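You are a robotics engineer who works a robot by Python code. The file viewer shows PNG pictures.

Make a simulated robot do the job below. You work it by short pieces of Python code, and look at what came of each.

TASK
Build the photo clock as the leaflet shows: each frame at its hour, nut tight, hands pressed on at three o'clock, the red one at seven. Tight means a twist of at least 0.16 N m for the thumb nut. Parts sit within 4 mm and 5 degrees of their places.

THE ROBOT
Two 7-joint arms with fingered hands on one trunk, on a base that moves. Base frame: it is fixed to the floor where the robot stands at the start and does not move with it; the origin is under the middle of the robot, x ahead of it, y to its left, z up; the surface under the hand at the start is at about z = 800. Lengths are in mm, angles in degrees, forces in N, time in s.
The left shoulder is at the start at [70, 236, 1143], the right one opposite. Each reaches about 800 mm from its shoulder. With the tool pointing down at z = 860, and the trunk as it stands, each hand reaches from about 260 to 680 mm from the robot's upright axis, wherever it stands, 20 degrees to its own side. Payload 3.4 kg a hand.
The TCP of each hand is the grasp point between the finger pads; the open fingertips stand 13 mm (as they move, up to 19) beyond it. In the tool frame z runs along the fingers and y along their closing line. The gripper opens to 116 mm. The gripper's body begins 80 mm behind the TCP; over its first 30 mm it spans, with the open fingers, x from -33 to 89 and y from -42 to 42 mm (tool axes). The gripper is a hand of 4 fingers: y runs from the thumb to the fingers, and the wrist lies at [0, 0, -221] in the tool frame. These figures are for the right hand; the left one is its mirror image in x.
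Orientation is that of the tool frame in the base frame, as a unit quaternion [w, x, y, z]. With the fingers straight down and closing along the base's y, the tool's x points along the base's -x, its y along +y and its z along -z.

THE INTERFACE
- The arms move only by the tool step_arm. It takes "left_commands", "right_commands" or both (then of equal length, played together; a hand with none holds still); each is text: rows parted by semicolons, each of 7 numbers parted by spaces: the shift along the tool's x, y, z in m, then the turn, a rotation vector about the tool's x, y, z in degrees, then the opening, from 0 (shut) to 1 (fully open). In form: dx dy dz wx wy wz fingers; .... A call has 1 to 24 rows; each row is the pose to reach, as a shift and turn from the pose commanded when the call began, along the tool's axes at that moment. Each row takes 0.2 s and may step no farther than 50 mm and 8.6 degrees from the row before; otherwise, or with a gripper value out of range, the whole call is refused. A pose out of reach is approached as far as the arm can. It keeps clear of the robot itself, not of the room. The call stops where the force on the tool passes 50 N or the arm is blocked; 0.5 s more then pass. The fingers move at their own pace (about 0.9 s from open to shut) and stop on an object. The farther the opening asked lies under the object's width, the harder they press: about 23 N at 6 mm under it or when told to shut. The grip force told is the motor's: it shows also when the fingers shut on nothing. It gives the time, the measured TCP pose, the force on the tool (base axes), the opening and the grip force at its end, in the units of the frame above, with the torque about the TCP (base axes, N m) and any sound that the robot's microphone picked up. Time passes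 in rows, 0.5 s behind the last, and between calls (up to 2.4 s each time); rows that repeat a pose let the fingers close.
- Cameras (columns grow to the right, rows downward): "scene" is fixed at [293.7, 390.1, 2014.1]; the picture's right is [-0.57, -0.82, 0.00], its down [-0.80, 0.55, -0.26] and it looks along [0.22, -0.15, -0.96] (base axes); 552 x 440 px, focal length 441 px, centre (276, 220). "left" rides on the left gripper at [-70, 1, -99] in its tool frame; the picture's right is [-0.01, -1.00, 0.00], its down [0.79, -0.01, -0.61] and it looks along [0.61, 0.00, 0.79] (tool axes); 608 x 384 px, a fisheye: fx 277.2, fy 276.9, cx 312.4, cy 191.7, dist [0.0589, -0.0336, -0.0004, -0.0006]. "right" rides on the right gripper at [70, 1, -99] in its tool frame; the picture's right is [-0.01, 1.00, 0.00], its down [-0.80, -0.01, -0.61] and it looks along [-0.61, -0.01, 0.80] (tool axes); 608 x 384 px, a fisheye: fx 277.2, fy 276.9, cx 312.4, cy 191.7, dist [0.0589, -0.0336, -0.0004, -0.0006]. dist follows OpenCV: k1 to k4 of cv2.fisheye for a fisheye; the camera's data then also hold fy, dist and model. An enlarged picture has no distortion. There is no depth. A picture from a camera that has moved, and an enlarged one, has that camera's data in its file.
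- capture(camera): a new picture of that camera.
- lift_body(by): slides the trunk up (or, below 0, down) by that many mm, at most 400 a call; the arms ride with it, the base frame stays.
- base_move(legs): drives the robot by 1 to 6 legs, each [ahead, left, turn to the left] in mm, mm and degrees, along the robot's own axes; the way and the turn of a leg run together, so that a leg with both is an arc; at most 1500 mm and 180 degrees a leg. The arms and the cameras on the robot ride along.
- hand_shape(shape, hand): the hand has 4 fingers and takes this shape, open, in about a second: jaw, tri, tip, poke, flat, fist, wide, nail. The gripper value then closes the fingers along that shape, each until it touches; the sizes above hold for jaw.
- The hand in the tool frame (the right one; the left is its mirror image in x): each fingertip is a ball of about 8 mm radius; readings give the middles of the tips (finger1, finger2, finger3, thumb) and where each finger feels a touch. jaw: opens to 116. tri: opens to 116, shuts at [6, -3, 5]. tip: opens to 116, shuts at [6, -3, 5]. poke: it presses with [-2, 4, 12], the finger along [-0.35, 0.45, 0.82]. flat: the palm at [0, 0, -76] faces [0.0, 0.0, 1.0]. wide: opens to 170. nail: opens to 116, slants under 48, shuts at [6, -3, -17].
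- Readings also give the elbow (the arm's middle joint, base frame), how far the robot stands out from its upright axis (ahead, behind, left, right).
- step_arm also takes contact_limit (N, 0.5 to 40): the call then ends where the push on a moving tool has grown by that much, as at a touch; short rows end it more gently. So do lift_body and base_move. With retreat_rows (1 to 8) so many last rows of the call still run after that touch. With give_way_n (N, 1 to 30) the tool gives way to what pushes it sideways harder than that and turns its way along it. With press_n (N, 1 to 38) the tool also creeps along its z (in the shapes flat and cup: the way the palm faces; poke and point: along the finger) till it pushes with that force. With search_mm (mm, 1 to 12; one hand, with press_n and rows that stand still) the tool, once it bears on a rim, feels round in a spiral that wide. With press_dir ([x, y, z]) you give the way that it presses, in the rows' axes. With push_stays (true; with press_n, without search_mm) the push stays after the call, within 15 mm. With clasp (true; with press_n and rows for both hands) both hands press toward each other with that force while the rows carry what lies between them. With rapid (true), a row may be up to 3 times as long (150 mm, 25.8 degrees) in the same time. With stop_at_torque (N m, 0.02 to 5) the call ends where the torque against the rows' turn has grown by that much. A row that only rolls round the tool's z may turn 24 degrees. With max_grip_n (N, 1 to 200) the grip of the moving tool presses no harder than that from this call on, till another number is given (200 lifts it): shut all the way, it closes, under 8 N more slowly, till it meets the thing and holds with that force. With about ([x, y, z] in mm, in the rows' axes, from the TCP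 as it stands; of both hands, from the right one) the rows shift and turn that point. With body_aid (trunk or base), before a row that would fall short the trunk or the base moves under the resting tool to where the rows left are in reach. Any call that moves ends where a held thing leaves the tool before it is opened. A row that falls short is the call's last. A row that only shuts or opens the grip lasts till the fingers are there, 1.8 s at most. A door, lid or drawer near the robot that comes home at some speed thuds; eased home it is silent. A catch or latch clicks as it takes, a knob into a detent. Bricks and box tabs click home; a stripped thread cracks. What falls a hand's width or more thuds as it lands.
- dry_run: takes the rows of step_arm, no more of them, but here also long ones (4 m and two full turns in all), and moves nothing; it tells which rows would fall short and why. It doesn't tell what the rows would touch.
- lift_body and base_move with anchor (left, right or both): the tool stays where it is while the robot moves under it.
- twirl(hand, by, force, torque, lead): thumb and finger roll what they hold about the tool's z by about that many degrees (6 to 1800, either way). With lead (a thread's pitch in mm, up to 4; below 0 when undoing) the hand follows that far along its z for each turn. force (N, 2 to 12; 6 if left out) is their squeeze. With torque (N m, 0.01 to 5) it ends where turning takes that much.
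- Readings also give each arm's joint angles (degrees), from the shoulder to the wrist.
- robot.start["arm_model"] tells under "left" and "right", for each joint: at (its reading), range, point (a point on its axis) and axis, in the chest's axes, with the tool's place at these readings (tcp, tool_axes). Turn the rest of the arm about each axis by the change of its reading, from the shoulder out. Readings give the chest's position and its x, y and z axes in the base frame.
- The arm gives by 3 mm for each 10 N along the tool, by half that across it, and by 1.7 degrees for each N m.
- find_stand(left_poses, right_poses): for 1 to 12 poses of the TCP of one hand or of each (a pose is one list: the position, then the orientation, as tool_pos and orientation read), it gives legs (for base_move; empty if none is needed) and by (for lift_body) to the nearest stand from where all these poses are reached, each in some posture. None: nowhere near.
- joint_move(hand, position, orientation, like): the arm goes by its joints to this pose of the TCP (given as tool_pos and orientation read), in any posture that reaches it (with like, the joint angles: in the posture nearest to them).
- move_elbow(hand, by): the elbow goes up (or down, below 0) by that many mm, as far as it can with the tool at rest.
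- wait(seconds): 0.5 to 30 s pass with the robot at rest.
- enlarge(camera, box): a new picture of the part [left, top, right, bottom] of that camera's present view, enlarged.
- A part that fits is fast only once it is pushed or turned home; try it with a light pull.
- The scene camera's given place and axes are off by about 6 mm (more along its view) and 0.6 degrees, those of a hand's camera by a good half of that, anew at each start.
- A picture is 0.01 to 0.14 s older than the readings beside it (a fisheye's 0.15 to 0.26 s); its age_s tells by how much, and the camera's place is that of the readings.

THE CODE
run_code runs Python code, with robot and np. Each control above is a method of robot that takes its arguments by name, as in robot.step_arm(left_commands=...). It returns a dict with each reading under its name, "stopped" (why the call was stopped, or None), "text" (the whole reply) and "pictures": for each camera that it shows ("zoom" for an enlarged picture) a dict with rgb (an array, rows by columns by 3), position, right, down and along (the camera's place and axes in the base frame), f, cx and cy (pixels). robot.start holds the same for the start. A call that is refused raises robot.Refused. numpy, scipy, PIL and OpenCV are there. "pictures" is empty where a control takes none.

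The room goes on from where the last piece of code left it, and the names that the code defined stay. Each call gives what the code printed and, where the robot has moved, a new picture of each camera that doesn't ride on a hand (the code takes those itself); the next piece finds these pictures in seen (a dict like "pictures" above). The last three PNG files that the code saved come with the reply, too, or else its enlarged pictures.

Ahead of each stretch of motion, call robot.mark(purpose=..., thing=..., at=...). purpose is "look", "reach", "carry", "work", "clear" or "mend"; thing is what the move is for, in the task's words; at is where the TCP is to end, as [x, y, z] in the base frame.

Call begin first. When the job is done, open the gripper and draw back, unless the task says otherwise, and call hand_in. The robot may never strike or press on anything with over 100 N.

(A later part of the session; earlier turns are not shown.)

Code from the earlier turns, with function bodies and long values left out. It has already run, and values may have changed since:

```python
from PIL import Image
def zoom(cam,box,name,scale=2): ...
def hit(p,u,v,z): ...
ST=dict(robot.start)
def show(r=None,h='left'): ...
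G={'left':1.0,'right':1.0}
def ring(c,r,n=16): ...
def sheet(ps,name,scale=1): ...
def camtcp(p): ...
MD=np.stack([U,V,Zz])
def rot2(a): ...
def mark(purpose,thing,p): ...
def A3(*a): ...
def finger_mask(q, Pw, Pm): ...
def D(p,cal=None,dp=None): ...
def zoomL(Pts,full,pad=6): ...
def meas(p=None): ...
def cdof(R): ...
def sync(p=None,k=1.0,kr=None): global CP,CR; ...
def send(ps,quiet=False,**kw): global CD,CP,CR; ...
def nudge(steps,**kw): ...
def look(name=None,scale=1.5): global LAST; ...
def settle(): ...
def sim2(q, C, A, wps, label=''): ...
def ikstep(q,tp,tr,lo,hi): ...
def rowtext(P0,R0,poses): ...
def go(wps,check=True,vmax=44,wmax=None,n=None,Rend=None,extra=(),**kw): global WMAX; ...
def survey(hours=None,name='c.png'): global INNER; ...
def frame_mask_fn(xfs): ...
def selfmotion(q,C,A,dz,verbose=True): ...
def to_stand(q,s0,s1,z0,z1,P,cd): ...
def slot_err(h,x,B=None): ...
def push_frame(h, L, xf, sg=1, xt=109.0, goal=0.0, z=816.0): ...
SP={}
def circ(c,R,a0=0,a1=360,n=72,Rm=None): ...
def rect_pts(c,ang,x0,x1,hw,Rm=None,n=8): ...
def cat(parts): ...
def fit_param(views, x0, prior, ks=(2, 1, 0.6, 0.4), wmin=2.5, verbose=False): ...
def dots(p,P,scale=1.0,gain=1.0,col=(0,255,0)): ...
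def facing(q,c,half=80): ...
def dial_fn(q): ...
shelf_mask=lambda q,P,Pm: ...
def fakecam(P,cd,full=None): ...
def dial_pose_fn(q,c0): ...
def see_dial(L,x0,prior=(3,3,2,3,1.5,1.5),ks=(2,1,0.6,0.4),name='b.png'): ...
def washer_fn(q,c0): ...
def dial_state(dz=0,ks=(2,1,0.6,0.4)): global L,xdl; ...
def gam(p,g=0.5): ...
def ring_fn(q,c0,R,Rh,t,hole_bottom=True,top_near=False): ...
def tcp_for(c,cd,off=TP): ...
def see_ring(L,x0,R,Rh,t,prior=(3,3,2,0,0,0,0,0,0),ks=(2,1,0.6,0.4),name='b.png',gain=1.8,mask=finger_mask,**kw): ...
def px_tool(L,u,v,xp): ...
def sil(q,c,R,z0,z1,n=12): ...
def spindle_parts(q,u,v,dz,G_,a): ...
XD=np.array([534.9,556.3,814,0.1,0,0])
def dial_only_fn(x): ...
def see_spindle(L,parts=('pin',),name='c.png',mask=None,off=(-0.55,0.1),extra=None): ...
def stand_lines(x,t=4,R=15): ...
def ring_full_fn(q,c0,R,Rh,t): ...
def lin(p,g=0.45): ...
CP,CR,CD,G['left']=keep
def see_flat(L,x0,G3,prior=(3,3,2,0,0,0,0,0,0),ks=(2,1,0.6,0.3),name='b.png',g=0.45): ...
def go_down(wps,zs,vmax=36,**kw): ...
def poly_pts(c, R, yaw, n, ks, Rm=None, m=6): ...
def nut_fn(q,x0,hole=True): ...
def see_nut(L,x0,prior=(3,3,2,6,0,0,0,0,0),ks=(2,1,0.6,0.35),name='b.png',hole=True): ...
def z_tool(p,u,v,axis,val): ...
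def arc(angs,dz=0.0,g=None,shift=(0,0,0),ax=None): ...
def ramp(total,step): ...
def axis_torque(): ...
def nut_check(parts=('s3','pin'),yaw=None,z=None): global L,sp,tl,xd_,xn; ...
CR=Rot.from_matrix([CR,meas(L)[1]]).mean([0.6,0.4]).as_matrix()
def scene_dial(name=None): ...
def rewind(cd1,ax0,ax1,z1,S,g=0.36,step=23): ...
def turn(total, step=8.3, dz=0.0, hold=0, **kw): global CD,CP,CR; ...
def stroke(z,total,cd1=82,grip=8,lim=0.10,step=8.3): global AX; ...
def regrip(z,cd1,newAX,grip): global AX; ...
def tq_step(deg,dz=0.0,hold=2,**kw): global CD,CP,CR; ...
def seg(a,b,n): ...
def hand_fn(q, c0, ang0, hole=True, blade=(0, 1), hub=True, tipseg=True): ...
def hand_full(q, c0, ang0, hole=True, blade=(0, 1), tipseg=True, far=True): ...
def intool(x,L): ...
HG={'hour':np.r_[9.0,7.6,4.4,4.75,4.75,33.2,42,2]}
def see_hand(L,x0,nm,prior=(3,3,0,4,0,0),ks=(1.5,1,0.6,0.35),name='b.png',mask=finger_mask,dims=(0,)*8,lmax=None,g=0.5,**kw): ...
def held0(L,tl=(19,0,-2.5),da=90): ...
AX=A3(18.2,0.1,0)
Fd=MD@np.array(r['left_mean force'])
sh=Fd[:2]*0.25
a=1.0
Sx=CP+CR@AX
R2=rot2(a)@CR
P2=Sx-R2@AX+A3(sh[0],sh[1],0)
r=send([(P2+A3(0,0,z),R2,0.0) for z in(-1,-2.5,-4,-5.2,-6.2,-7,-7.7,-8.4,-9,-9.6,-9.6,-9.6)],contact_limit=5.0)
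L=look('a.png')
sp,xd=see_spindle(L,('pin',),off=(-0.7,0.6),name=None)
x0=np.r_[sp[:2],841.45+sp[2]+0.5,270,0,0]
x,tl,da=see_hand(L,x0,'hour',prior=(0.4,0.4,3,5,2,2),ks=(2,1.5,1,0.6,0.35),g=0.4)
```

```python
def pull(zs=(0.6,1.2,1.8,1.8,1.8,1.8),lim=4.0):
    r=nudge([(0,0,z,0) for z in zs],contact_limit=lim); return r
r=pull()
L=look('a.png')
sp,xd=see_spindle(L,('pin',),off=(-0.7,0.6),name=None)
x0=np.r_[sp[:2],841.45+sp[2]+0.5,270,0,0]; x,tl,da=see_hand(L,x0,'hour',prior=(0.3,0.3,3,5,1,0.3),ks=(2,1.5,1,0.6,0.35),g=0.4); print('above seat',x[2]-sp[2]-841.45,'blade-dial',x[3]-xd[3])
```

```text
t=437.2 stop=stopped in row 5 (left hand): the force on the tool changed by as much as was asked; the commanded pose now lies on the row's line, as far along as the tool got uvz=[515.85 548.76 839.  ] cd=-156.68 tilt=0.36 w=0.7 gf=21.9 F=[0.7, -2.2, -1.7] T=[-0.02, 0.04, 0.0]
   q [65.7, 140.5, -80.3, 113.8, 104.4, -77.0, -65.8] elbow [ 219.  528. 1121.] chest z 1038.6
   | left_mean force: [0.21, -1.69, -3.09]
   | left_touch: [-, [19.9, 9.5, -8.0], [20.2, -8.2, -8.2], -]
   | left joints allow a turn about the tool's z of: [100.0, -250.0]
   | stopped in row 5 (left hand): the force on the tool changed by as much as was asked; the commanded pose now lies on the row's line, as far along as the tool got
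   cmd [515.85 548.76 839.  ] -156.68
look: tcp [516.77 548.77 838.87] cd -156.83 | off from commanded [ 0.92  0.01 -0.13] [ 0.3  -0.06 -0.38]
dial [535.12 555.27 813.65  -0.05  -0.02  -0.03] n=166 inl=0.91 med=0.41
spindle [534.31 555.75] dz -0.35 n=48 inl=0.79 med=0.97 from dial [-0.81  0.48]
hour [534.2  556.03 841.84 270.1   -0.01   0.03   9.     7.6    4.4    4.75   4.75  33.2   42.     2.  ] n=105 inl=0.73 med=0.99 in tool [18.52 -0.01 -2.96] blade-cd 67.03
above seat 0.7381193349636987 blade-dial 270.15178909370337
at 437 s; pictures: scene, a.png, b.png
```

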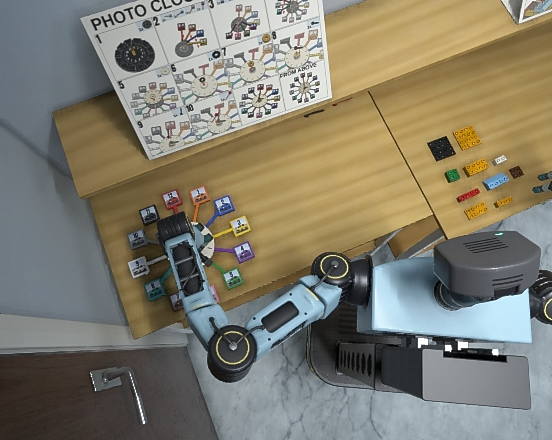

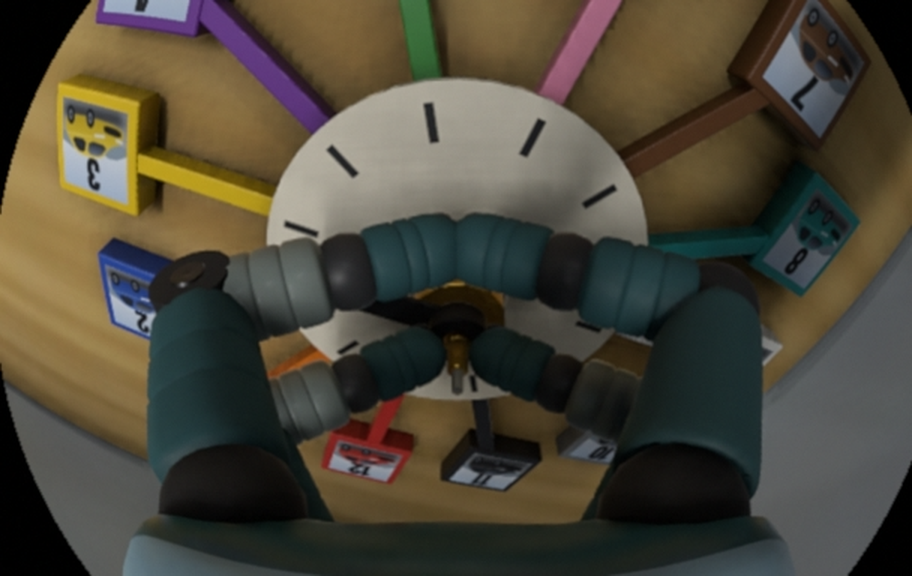

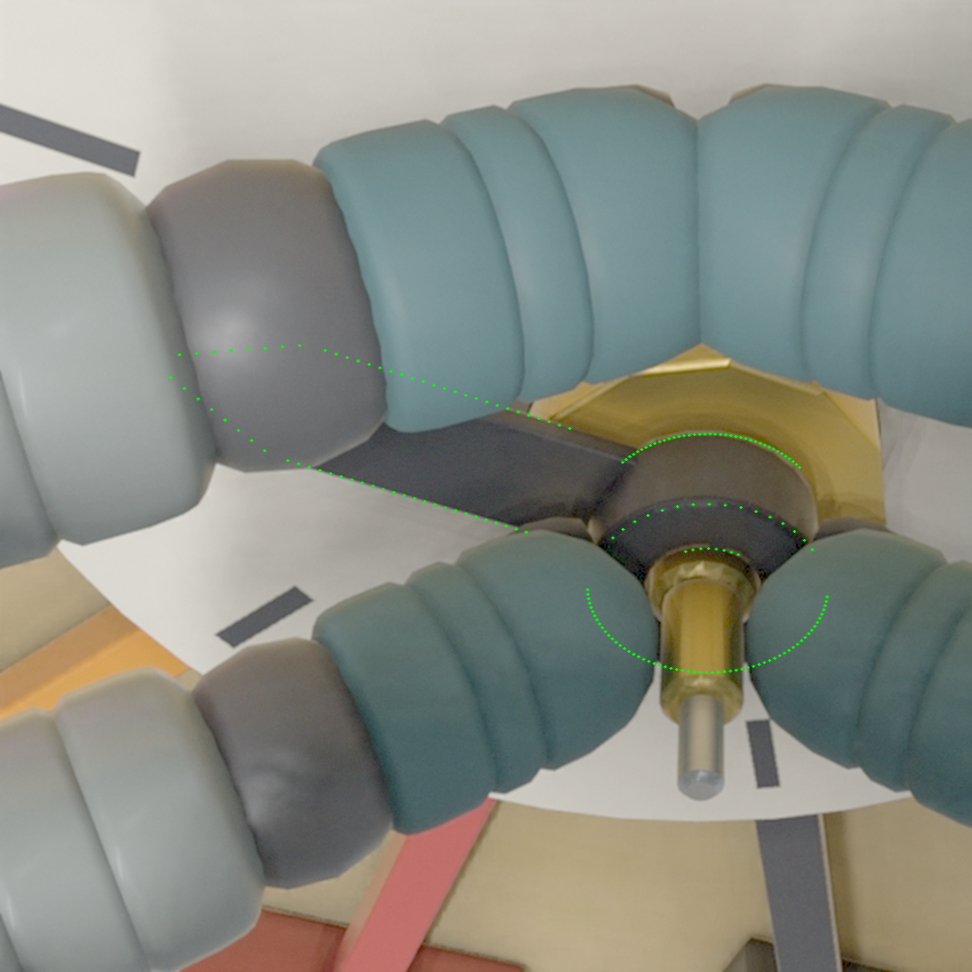

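```python
p=lin(SP['m4'],0.5); q=D(p); c=hit(q,611/1.3,421/1.3,808); tp=hit(q,210/1.3,339/1.3,802); ang=np.degrees(np.arctan2(*(tp-c)[1::-1])); print(c,tp,ang,np.linalg.norm((tp-c)[:2]))
x0=np.r_[c[:2],800,ang,0,0,9,7.6,3.3,4,4,52,62,2]; fn=hand_full(q,c,ang); x,info=fit_param([(q,fn,finger_mask)],x0,(3,3,0,4,0,0,0.3,0.3,1,1,1,3,3,0),(2,1.2,0.7,0.5)); print(x.round(2),info); XM=x; HG['minute']=x[6:].copy()
im1=dots(p,fn(x)[0],1.3)
p=lin(SP['r4'],0.6); q=D(p); c=hit(q,(1100-795)/1.3,412/1.3,809); print(c)
x0=np.r_[c[:2],800,-91,0,0,9,8,3.3,2,2,40,58,2]; fn=hand_full(q,c,-91,hole=False,blade=(0,0.45),tipseg=False); x,info=fit_param([(q,fn,None)],x0,(4,4,0,4,0,0,1,1.5,0,1,1,0,0,0),(3,2,1.2,0.7,0.5)); print(x.round(2),info); XR=x
sheet([im1,dots(p,fn(x)[0],1.3)],'a.png')
```

```text
[785.30568285  88.59369181 808.        ] [778.10711151  27.02556254 802.        ] -96.66876821193982 61.98753076651063
[785.96  88.28 800.   -97.09   0.     0.     9.     7.57   2.74   3.27   3.27  53.56  62.03   2.  ] n=157 inl=0.93 med=0.26
[786.86526754  -7.21794539 809.        ]
[787.84  -8.71 800.   -91.06   0.     0.     9.04   8.19   3.3    2.36   3.41  40.    58.     2.  ] n=137 inl=0.85 med=0.46
at 437 s; pictures: a.png
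```

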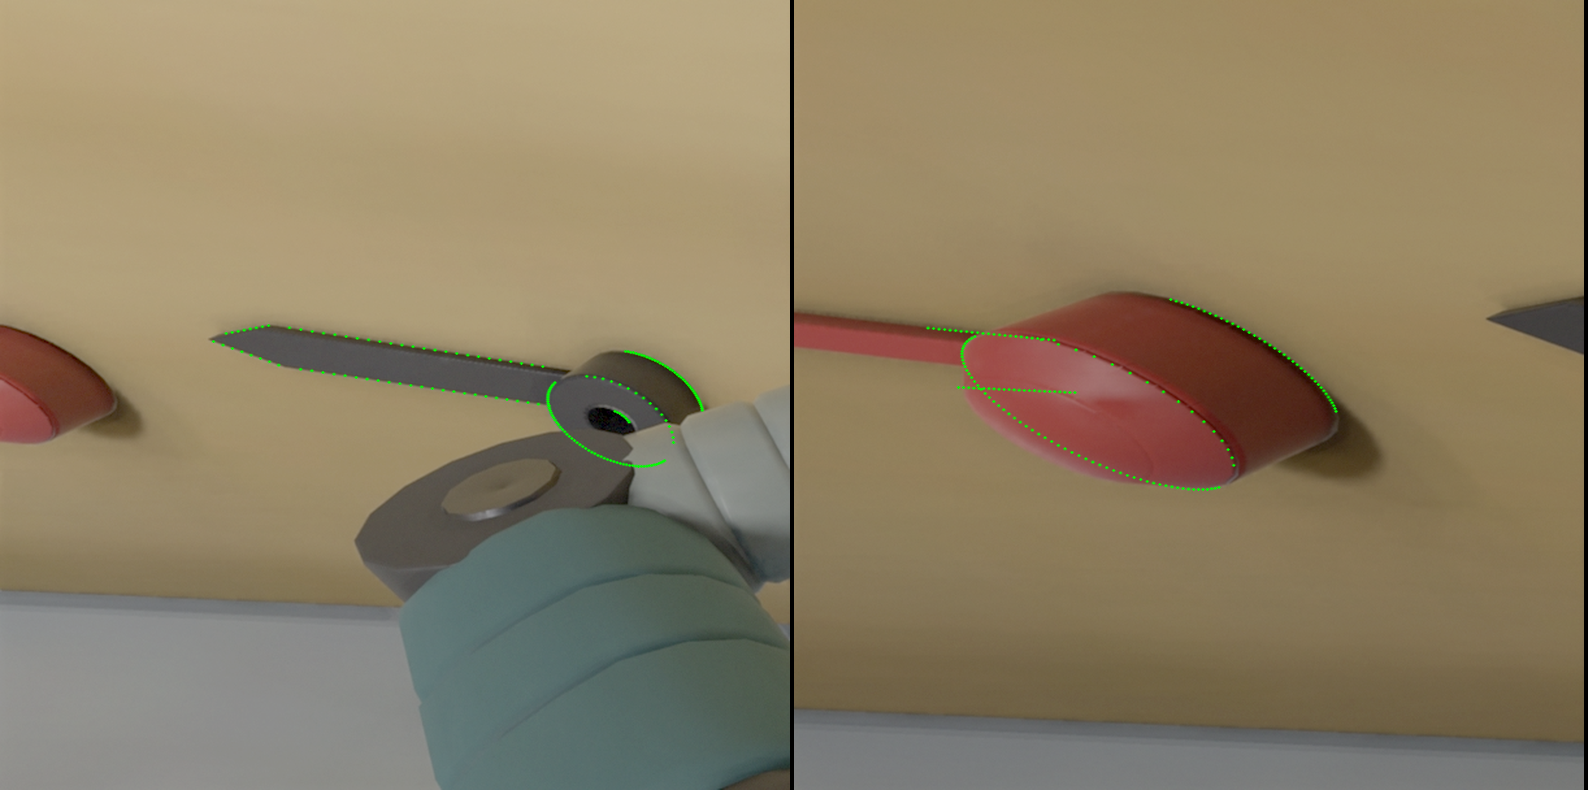

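```python
mark('clear','short black hour hand',CP+A3(0,0,28))
r=nudge([(0,0,-0.5,0,0.26)],quiet=True); print(ST['left_fingertips'],r['text'].count('heard'))
assert not r['stopped'] and min(abs(t[1]) for t in ST['left_fingertips'])>18
cdm=XM[3]-67.5; t1=tcp_for(XM[:2],cdm,A3(18.5,0,0))
mark('reach','long black minute hand',(t1[0],t1[1],796))
r=go([(CP[0],CP[1],856,CD,0.26),(CP[0]+5,CP[1]-5,869,CD,0.26),(560,485,868,CD-1,0.26),(630,360,836,-160,0.26),(730,150,824,cdm,0.26),(t1[0],t1[1],808,cdm,0.26)])
settle(); L=look('a.png'); print(ST['left_fingertips'])
x,tl,da=see_hand(L,XM,'minute',ks=(2.5,1.5,1,0.6,0.35),dims=(0.3,0.3,1,1,1,2,2,0))
p=zoom('scene',[150,205,230,285],'c.png',2)
```

```text
[[-18.7, 23.9, -18.4], [18.3, 23.5, -16.3], [18.5, -22.9, -17.7], [-19.7, -22.8, -16.4]] 0
forecast: rows 17 shelf clearance 24 at [ 602.  412. 1071.] max v 594 q7 -66..-21 end q [  73.   36.  -59.   63.   68. -101.  -26.] elbow [549. 290. 980.] err 0.0
t=442.8 stop=None uvz=[766.3   84.68 806.3 ] cd=-164.83 tilt=0.47 w=29.9 gf=0.2 F=[-0.5, 0.0, 1.2] T=[0.03, 0.03, 0.01]
   q [71.0, 36.3, -57.1, 64.5, 66.2, -102.1, -25.8] elbow [547. 293. 978.] chest z 1039.1
   | left joints allow a turn about the tool's z of: [140.0, -210.0]
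   cmd [768.12  83.37 808.  ] -164.59
look: tcp [765.43  83.73 805.83] cd -164.78 | off from commanded [-2.69  0.37 -2.17] [ 0.53  0.01 -0.19]
[[-18.7, 23.9, -18.4], [18.3, 23.5, -16.3], [18.5, -22.9, -17.7], [-19.7, -22.8, -16.4]]
minute [784.11  91.43 800.   -97.61   0.     0.     8.99   7.45   0.65   3.23   3.43  53.55  62.03   2.  ] n=149 inl=0.95 med=0.40 in tool [20.36 -1.94  5.99] blade-cd 67.14
at 443 s; pictures: scene, a.png, b.png, c.png
```

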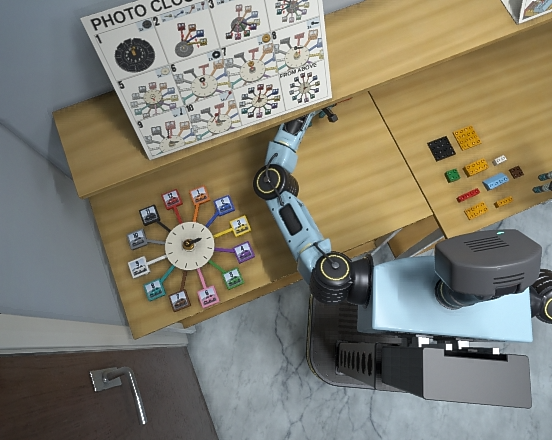

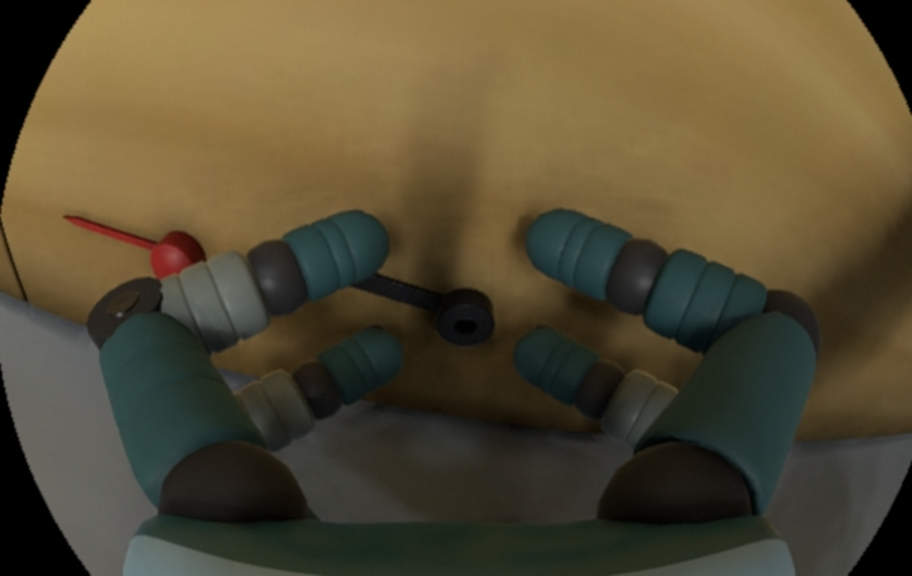

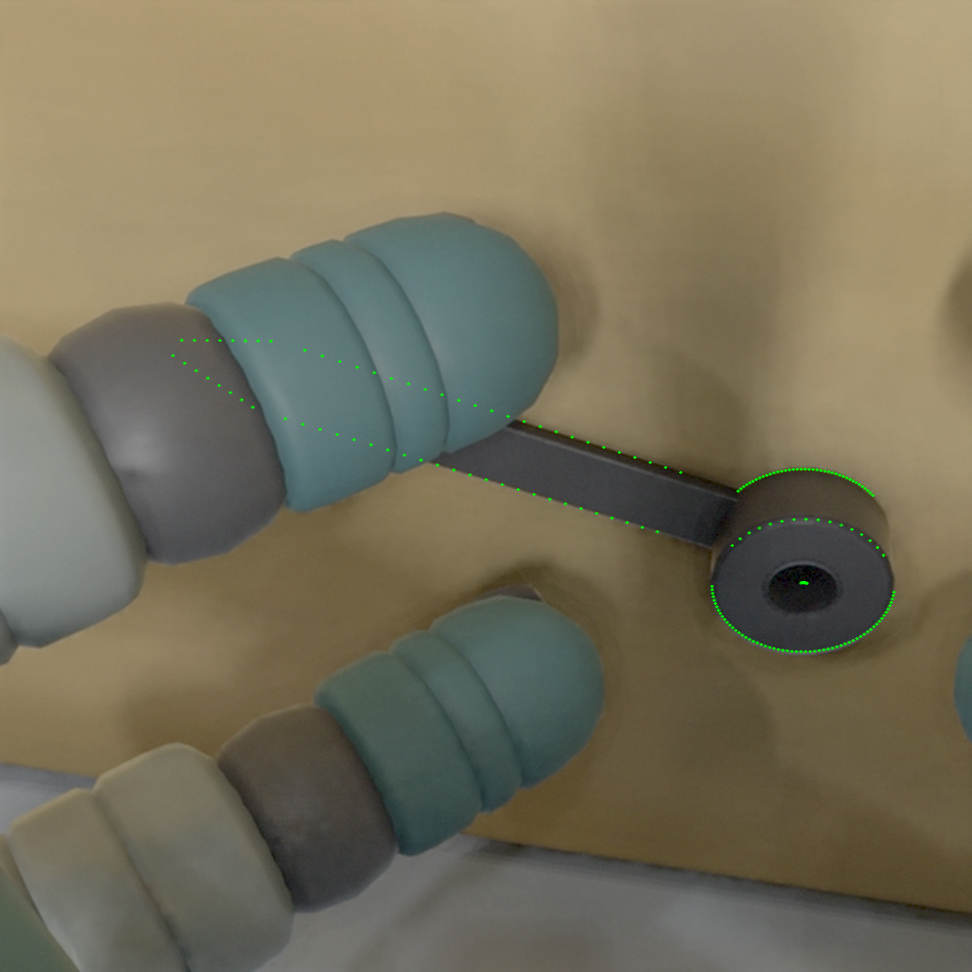

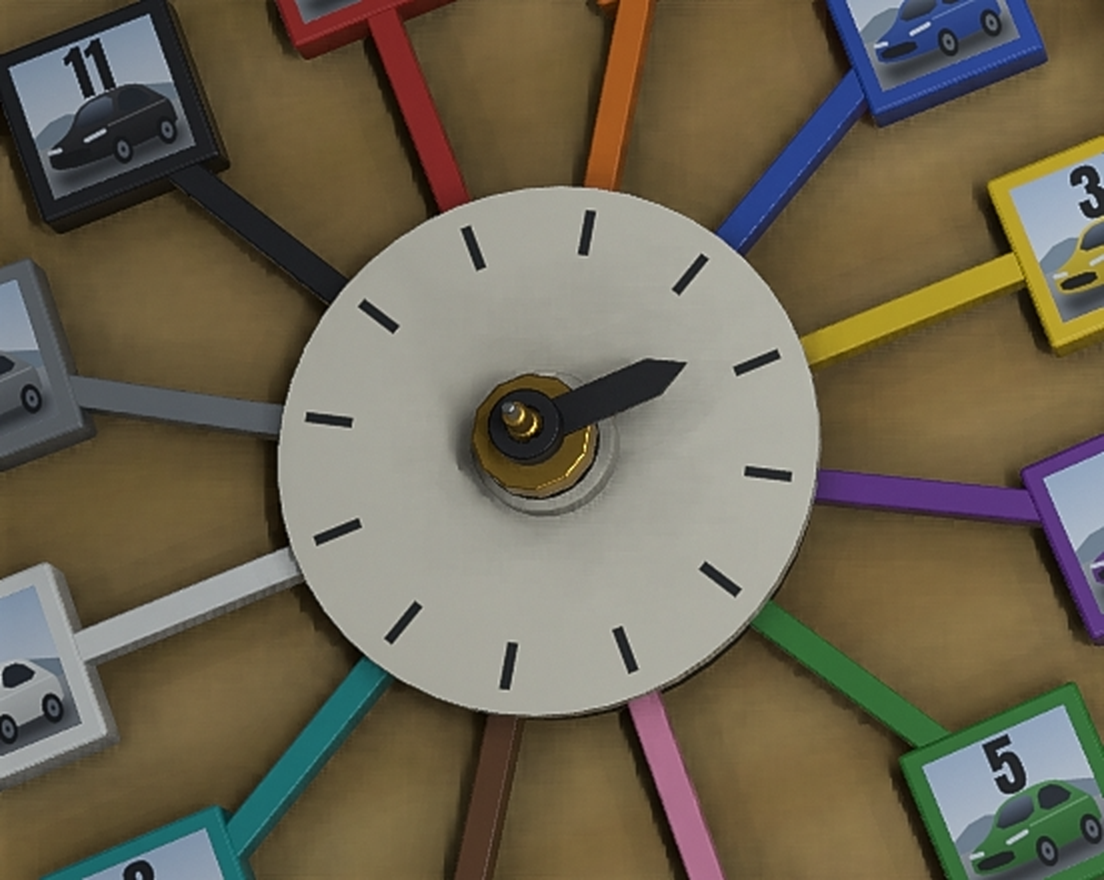

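```python
HG['minute']=np.r_[9.0,7.55,3.35,3.27,3.27,53.55,62.0,2]; XM1=x.copy()
SP['r5']=zoomL([A3(787+a,-6+b,z) for a in(-14,14) for b in(-62,14) for z in(800,812)],L)
Pc,Rc=camtcp(L); dz=796.0-0.5*(Pc[2]+meas()[0][2]); dxy=CR@A3(tl[0]+0.2-18.5,tl[1],0); print(dxy,dz)
r=nudge([(dxy[0]*k,dxy[1]*k,dz*s,-0.3) for k,s in((0.6,0.15),(1,0.45),(1,0.8),(1,0.97),(1,1))])
settle(); L=look('a.png'); print(ST['left_fingertips'])
x,tl,da=see_hand(L,XM1,'minute',ks=(2.5,1.5,1,0.6,0.35))
```

```text
[1.46903027 2.42048452 0.        ] -9.764735762870373
t=444.6 stop=None uvz=[767.48  84.92 796.3 ] cd=-165.41 tilt=0.58 w=29.9 gf=0.1 F=[0.4, -0.5, 0.3] T=[0.01, -0.01, 0.02]
   q [70.1, 36.3, -57.3, 64.0, 65.9, -101.0, -26.8] elbow [549. 292. 971.] chest z 1039.1
   | left joints allow a turn about the tool's z of: [140.0, -210.0]
   cmd [769.59  85.79 798.24] -164.89
look: tcp [766.53  84.61 795.61] cd -165.35 | off from commanded [-3.06 -1.17 -2.62] [ 0.6   0.03 -0.46]
[[-18.7, 23.9, -18.4], [18.3, 23.5, -16.3], [18.5, -22.9, -17.7], [-19.7, -22.8, -16.4]]
minute [783.53  89.33 800.   -97.66   0.     0.     9.     7.55   3.35   3.27   3.27  53.55  62.     2.  ] n=154 inl=0.65 med=0.97 in tool [18.02 -0.24 -4.65] blade-cd 67.65
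at 445 s; pictures: scene, a.png, b.png
```

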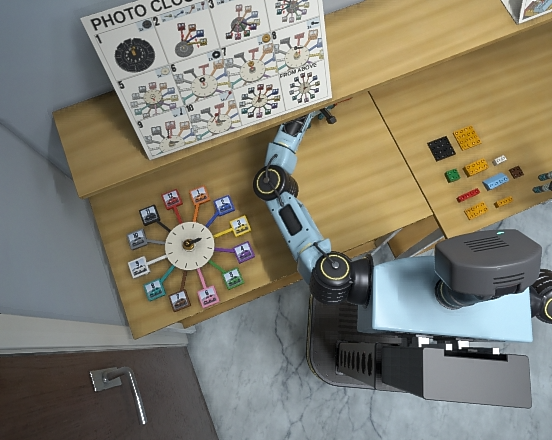

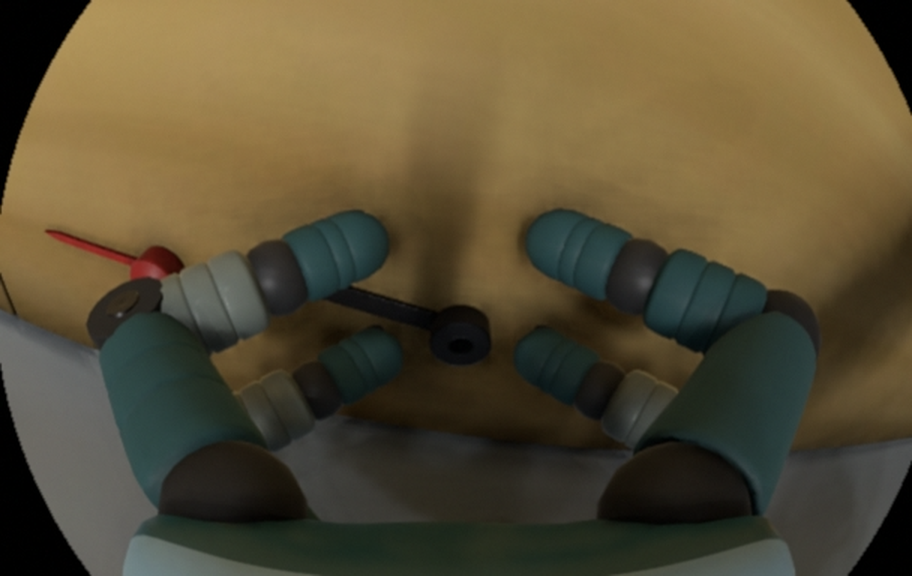

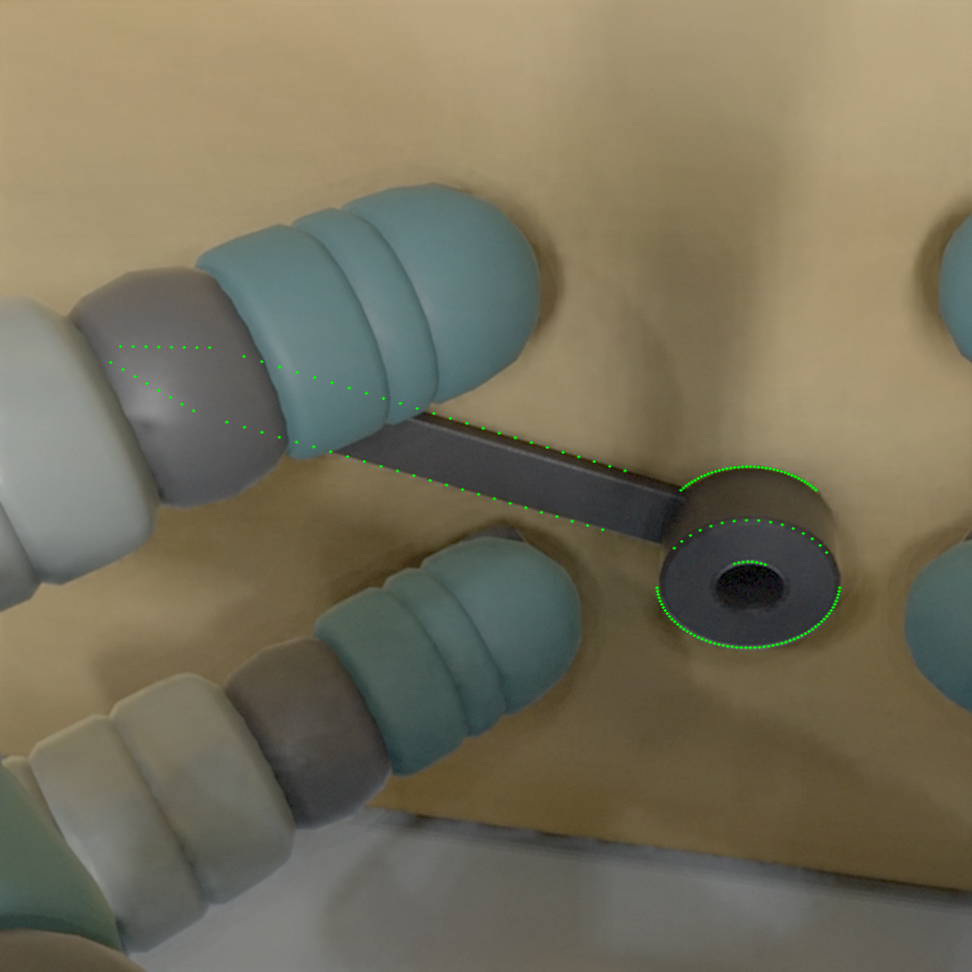

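```python
r=nudge([(0,0,0,0,0.0)]*5,max_grip_n=12); print(ST['left_fingertips'])
tch=ST['left_touch']; assert tch[1] is not None and tch[2] is not None and 7<tch[1][1]<10.5 and -10.5<tch[2][1]<-7
mark('carry','long black minute hand',(XD[0]+7,XD[1]-17,849))
r=nudge([(0,0,z,0) for z in(0.5,1.0,1.8,3,5,8,12,15,16)]); print(ST['left_fingertips'])
settle(); L=look('a.png')
x,tl,da=see_hand(L,held0(L,(18.4,0,-3.2),67.5),'minute',prior=(3,3,0.5,5,2,2),ks=(2.5,1.5,1,0.6,0.35))
```

```text
t=447.6 stop=None uvz=[766.56  84.93 797.9 ] cd=-165.29 tilt=0.51 w=0.1 gf=11.8 F=[-1.0, 0.5, 3.5] T=[0.0, -0.04, 0.0]
   q [70.2, 36.3, -57.3, 64.1, 65.9, -101.0, -26.7] elbow [549. 292. 974.] chest z 1039.1
   | left_mean force: [0.14, -0.02, 1.46]
   | left_touch: [-, [19.4, 8.0, -8.4], [18.7, -7.7, -9.0], -]
   | left joints allow a turn about the tool's z of: [140.0, -210.0]
   cmd [769.59  85.79 798.24] -164.89
[[-19.2, 5.7, -17.7], [19.6, 10.7, -16.7], [18.5, -11.4, -18.4], [-19.4, -5.0, -19.2]]
t=449.8 stop=None uvz=[767.73  85.17 811.6 ] cd=-165.29 tilt=0.72 w=0.1 gf=12.2 F=[-0.5, 0.0, 0.6] T=[0.0, 0.01, -0.01]
   q [71.6, 36.3, -56.7, 64.3, 66.2, -102.8, -26.6] elbow [547. 295. 981.] chest z 1039.1
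   | left_touch: [-, [18.7, 8.5, -8.8], [19.1, -8.5, -8.5], -]
   | left joints allow a turn about the tool's z of: [140.0, -210.0]
   cmd [769.59  85.79 814.24] -164.89
[[-19.2, 5.7, -17.7], [19.6, 10.7, -16.7], [18.5, -10.3, -16.9], [-19.4, -5.0, -19.2]]
look: tcp [766.97  84.8  812.22] cd -165.31 | off from commanded [-2.62 -0.99 -2.01] [ 0.64 -0.02 -0.42]
minute [783.97  88.98 815.55 -98.45  -0.9    0.18   9.     7.55   3.35   3.27   3.27  53.55  62.     2.  ] n=89 inl=0.89 med=0.27 in tool [17.91  0.12 -3.06] blade-cd 66.88
at 450 s; pictures: scene, a.png, b.png
```

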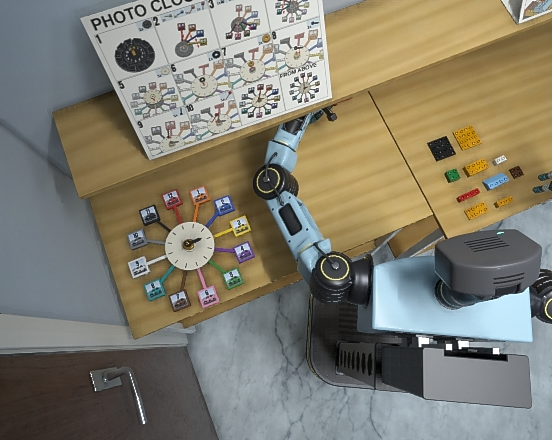

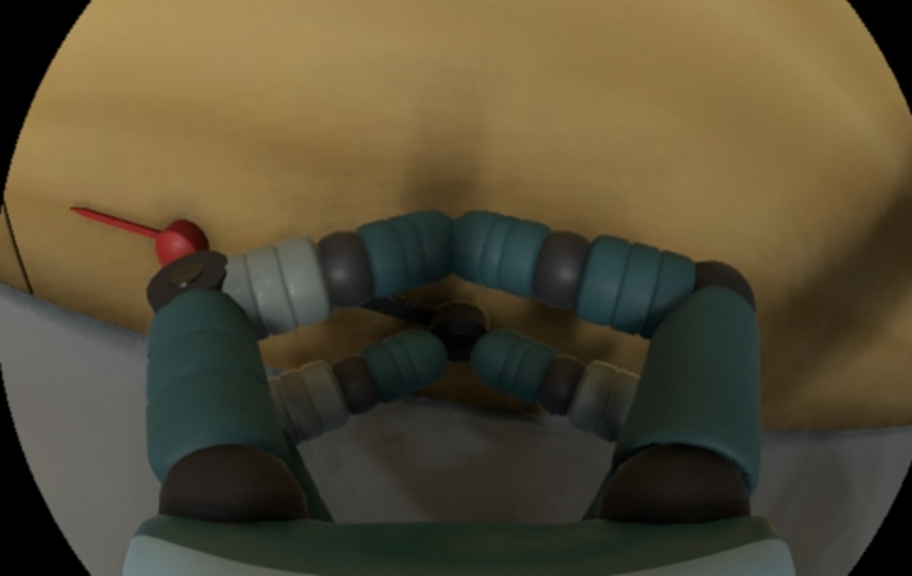

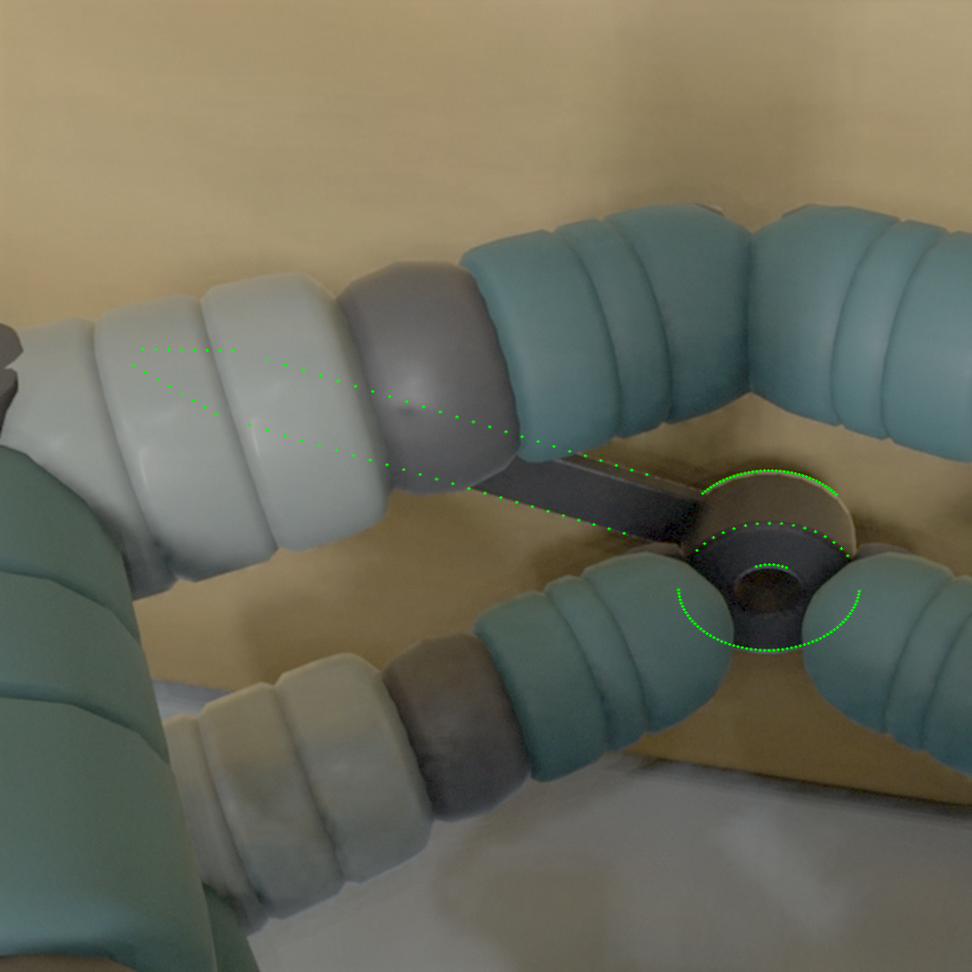

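```python
SP['r6']=zoomL([A3(787+a,-6+b,z) for a in(-14,14) for b in(-62,14) for z in(800,812)],L)
sync(L,1.0,0.0)
HT=A3(18.2,0.1,-3.1); S=A3(534.0,556.2,0); cdp=-67.2; t=tcp_for(S,cdp,HT*[1,1,0]); print(t)
r=go([(725,150,826,-158,0),(635,350,838,-115,0),(575,470,864,-82,0),(t[0]+4,t[1]-14,874,cdp-1,0),(t[0],t[1],871.5,cdp,0)],vmax=40)
settle(); L=look('a.png'); print(ST['left_fingertips'])
x,tl,da=see_hand(L,held0(L,HT,67.2),'minute',prior=(3,3,0.3,5,1,1))
sp,xd=see_spindle(L,('s3','pin'),off=(-0.5,0.3)); print('hub-spindle',(x[:2]-sp[:2]).round(2),'gap',x[2]-sp[2]-868.1,'blade-dial',x[3]-xd[3])
```

```text
[540.96059736 539.38333908]
forecast: rows 18 shelf clearance 22 at [ 612.  397. 1068.] max v 586 q7 -23..26 end q [ 54. 139. -71. 110. 113. -76.  23.] elbow [ 243.  515. 1155.] err 0.0
t=454.8 stop=None uvz=[545.69 540.54 873.5 ] cd=-67.38 tilt=0.34 w=0.1 gf=12.1 F=[0.2, 0.4, 0.6] T=[-0.01, 0.01, -0.01]
   q [57.7, 137.6, -70.6, 109.7, 110.7, -78.8, 24.3] elbow [ 243.  522. 1144.] chest z 1036.3
   | left_touch: [-, [18.7, 7.2, -9.2], [19.1, -7.7, -9.2], -]
   | left joints allow a turn about the tool's z of: [200.0, -160.0]
   cmd [540.96 539.38 871.5 ] -67.2
look: tcp [545.21 541.35 872.89] cd -67.57 | off from commanded [4.25 1.96 1.39] [ 0.35 -0.22 -0.37]
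[[-19.2, 5.7, -17.7], [19.0, 11.3, -18.0], [19.3, -10.9, -17.9], [-19.4, -5.0, -19.2]]
minute [537.88 558.84 875.63  -1.11  -0.79  -1.31   9.     7.55   3.35   3.27   3.27  53.55  62.     2.  ] n=95 inl=0.92 med=0.46 in tool [18.5  -0.06 -2.88] blade-cd 66.52
dial [536.56 556.99 813.13  -0.12  -0.1    0.06] n=257 inl=0.86 med=0.36
spindle [536.26 557.23] dz -0.87 n=68 inl=0.56 med=1.26 from dial [-0.3   0.24]
hub-spindle [1.62 1.61] gap 8.400293812363088 blade-dial -0.9991266632908823
at 455 s; pictures: scene, a.png, b.png, c.png
```

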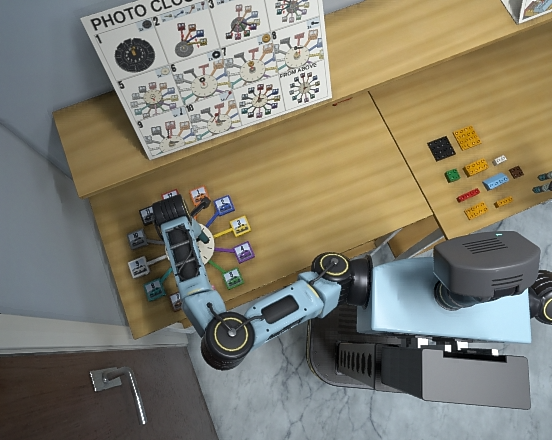

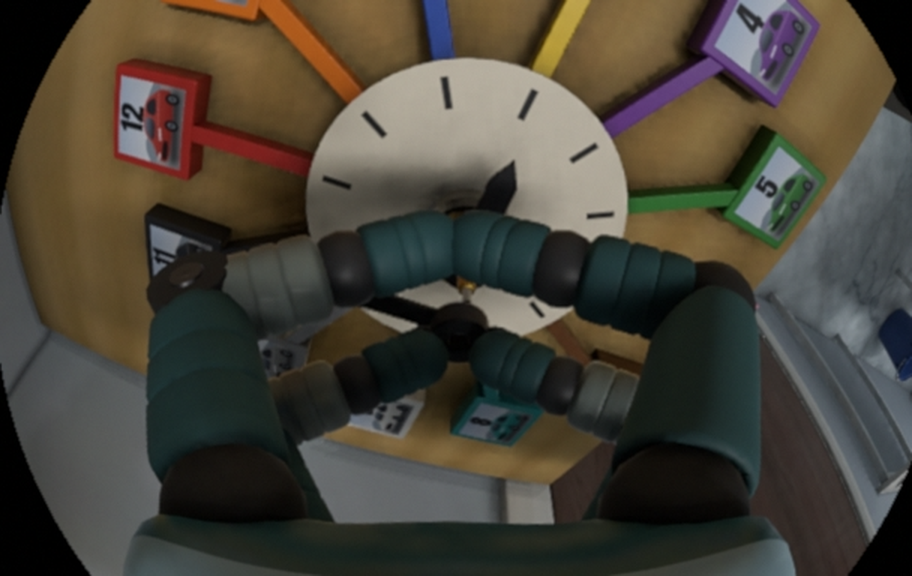

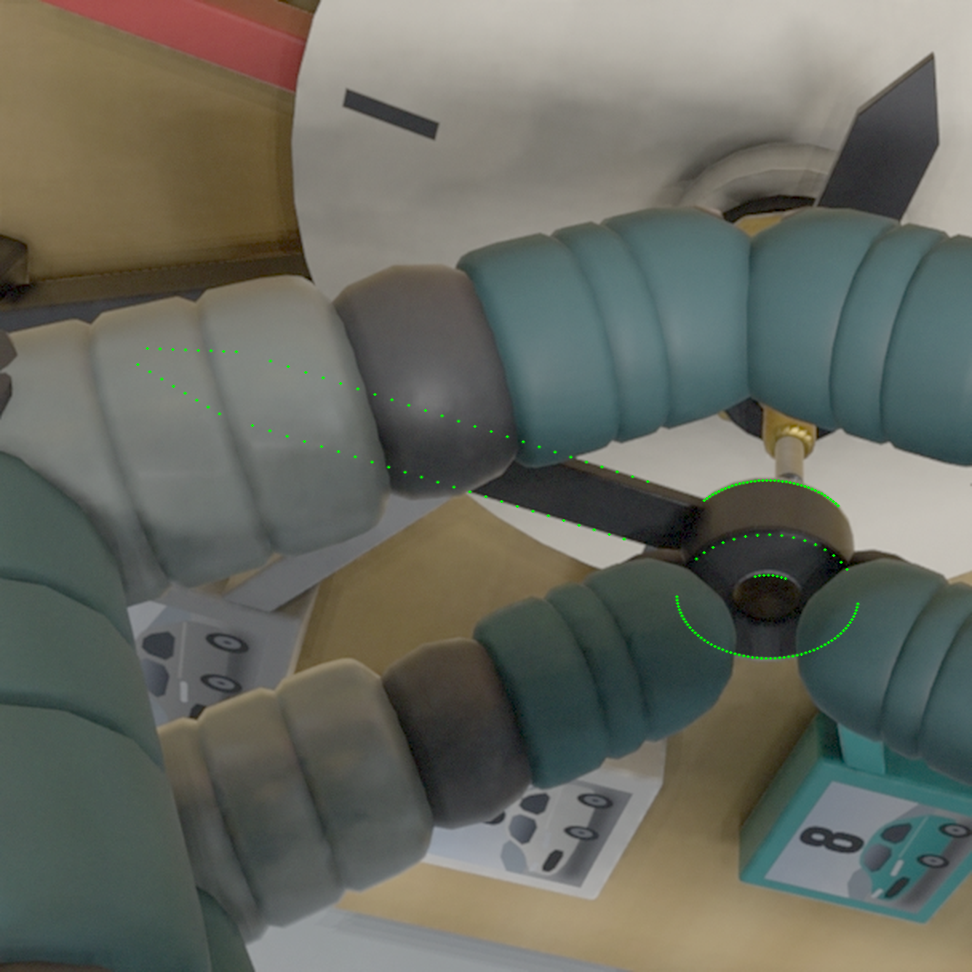

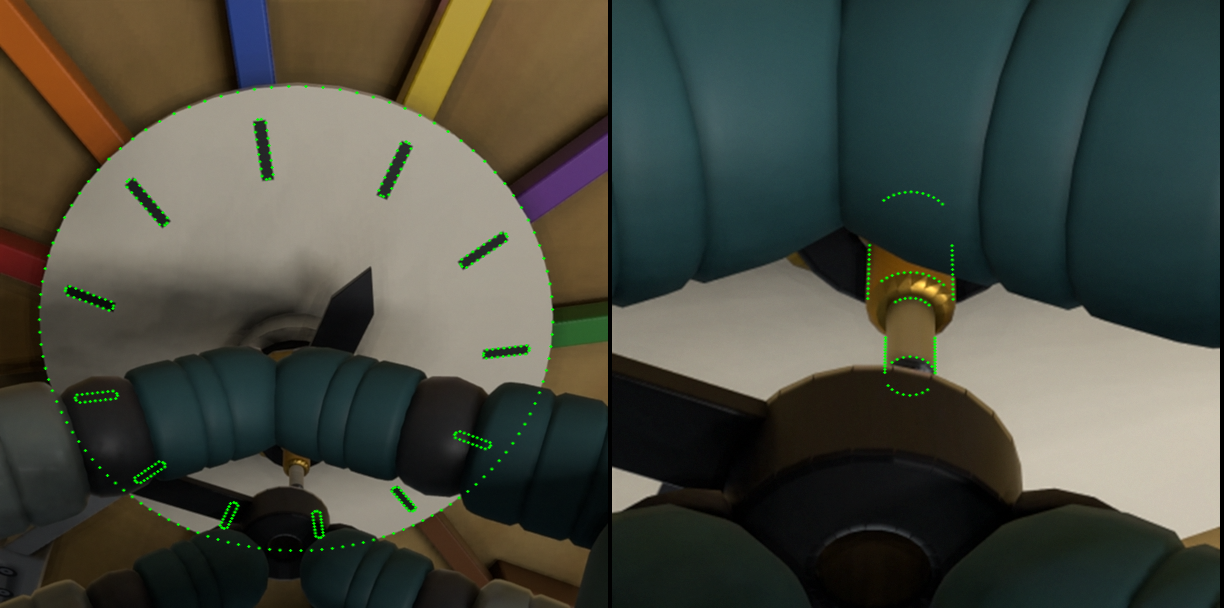

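```python
AX=A3(18.2,0.1,0)
def shifted(du,dv,dyaw,zs,first=0.6):
    Sx=CP+CR@AX; out=[]
    for i,z in enumerate(zs):
        k=first if i==0 else 1; R2=rot2(dyaw*k)@CR; out.append((Sx-R2@AX+A3(du*k,dv*k,z),R2,G['left']))
    return out
r=send(shifted(-1.7,-1.4,0.8,(-0.5,-2,-4.5,-7,-9,-11,-12.6,-13.6,-13.6,-13.6)),contact_limit=2.5)
L=look('a.png'); print(ST['left_fingertips'])
x,tl,da=see_hand(L,held0(L,HT,67.2),'minute',prior=(3,3,0.1,5,1,1),lmax=35)
p1=zoomL(ring(A3(XD[0],XD[1],820),69),L); xd,info=fit_param([(D(p1),dial_only_fn,finger_mask)],XD,(3,3,2,3,0.3,0.3),(3,2,1,0.6,0.4)); print(xd.round(2),info)
p=zoomL(ring(A3(x[0],x[1],x[2]+4),11),L); pl=lin(p,0.35)
dz=xd[2]-814; c=A3(xd[0]-0.3,xd[1]+0.24,867.64+dz); print('hub-spindle',(x[:2]-c[:2]).round(2),'bottom above step',x[2]-dz-861.5,'blade',x[3]-xd[3])
Image.fromarray(dots(pl,np.r_[circ(c,1.6,n=16)[0],circ(A3(x[0],x[1],c[2]),1.6,n=5)[0]],1.6)).save('c.png')
```

```text
t=457.7 stop=None uvz=[542.83 539.04 861.1 ] cd=-66.73 tilt=0.34 w=0.1 gf=12.1 F=[0.3, -0.5, 0.0] T=[0.03, -0.03, -0.02]
   q [57.8, 137.6, -72.8, 110.7, 109.8, -76.7, 25.4] elbow [ 243.  523. 1140.] chest z 1036.3
   | left_mean force: [-0.01, -0.08, -0.15]
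   | left_touch: [-, [18.8, 7.5, -8.5], [18.2, -8.1, -8.5], -]
   | left joints allow a turn about the tool's z of: [200.0, -160.0]
   cmd [539.49 538.08 857.9 ] -66.4
look: tcp [543.05 539.43 860.25] cd -66.83 | off from commanded [3.55 1.35 2.35] [ 0.24 -0.18 -0.43]
[[-19.2, 5.7, -17.7], [19.0, 11.3, -18.0], [19.3, -10.9, -17.9], [-19.4, -5.0, -19.2]]
minute [535.98 556.24 863.04   0.81   0.18   0.19   9.     7.55   3.35   3.27   3.27  53.55  62.     2.  ] n=94 inl=0.76 med=0.47 in tool [18.12 -0.04 -3.12] blade-cd 67.7
[537.07 555.62 813.04  -0.21  -0.07  -0.11] n=214 inl=0.86 med=0.35
hub-spindle [-0.79  0.39] bottom above step 2.507016505716706 blade 1.022961780222941
at 458 s; pictures: scene, a.png, b.png, c.png
```

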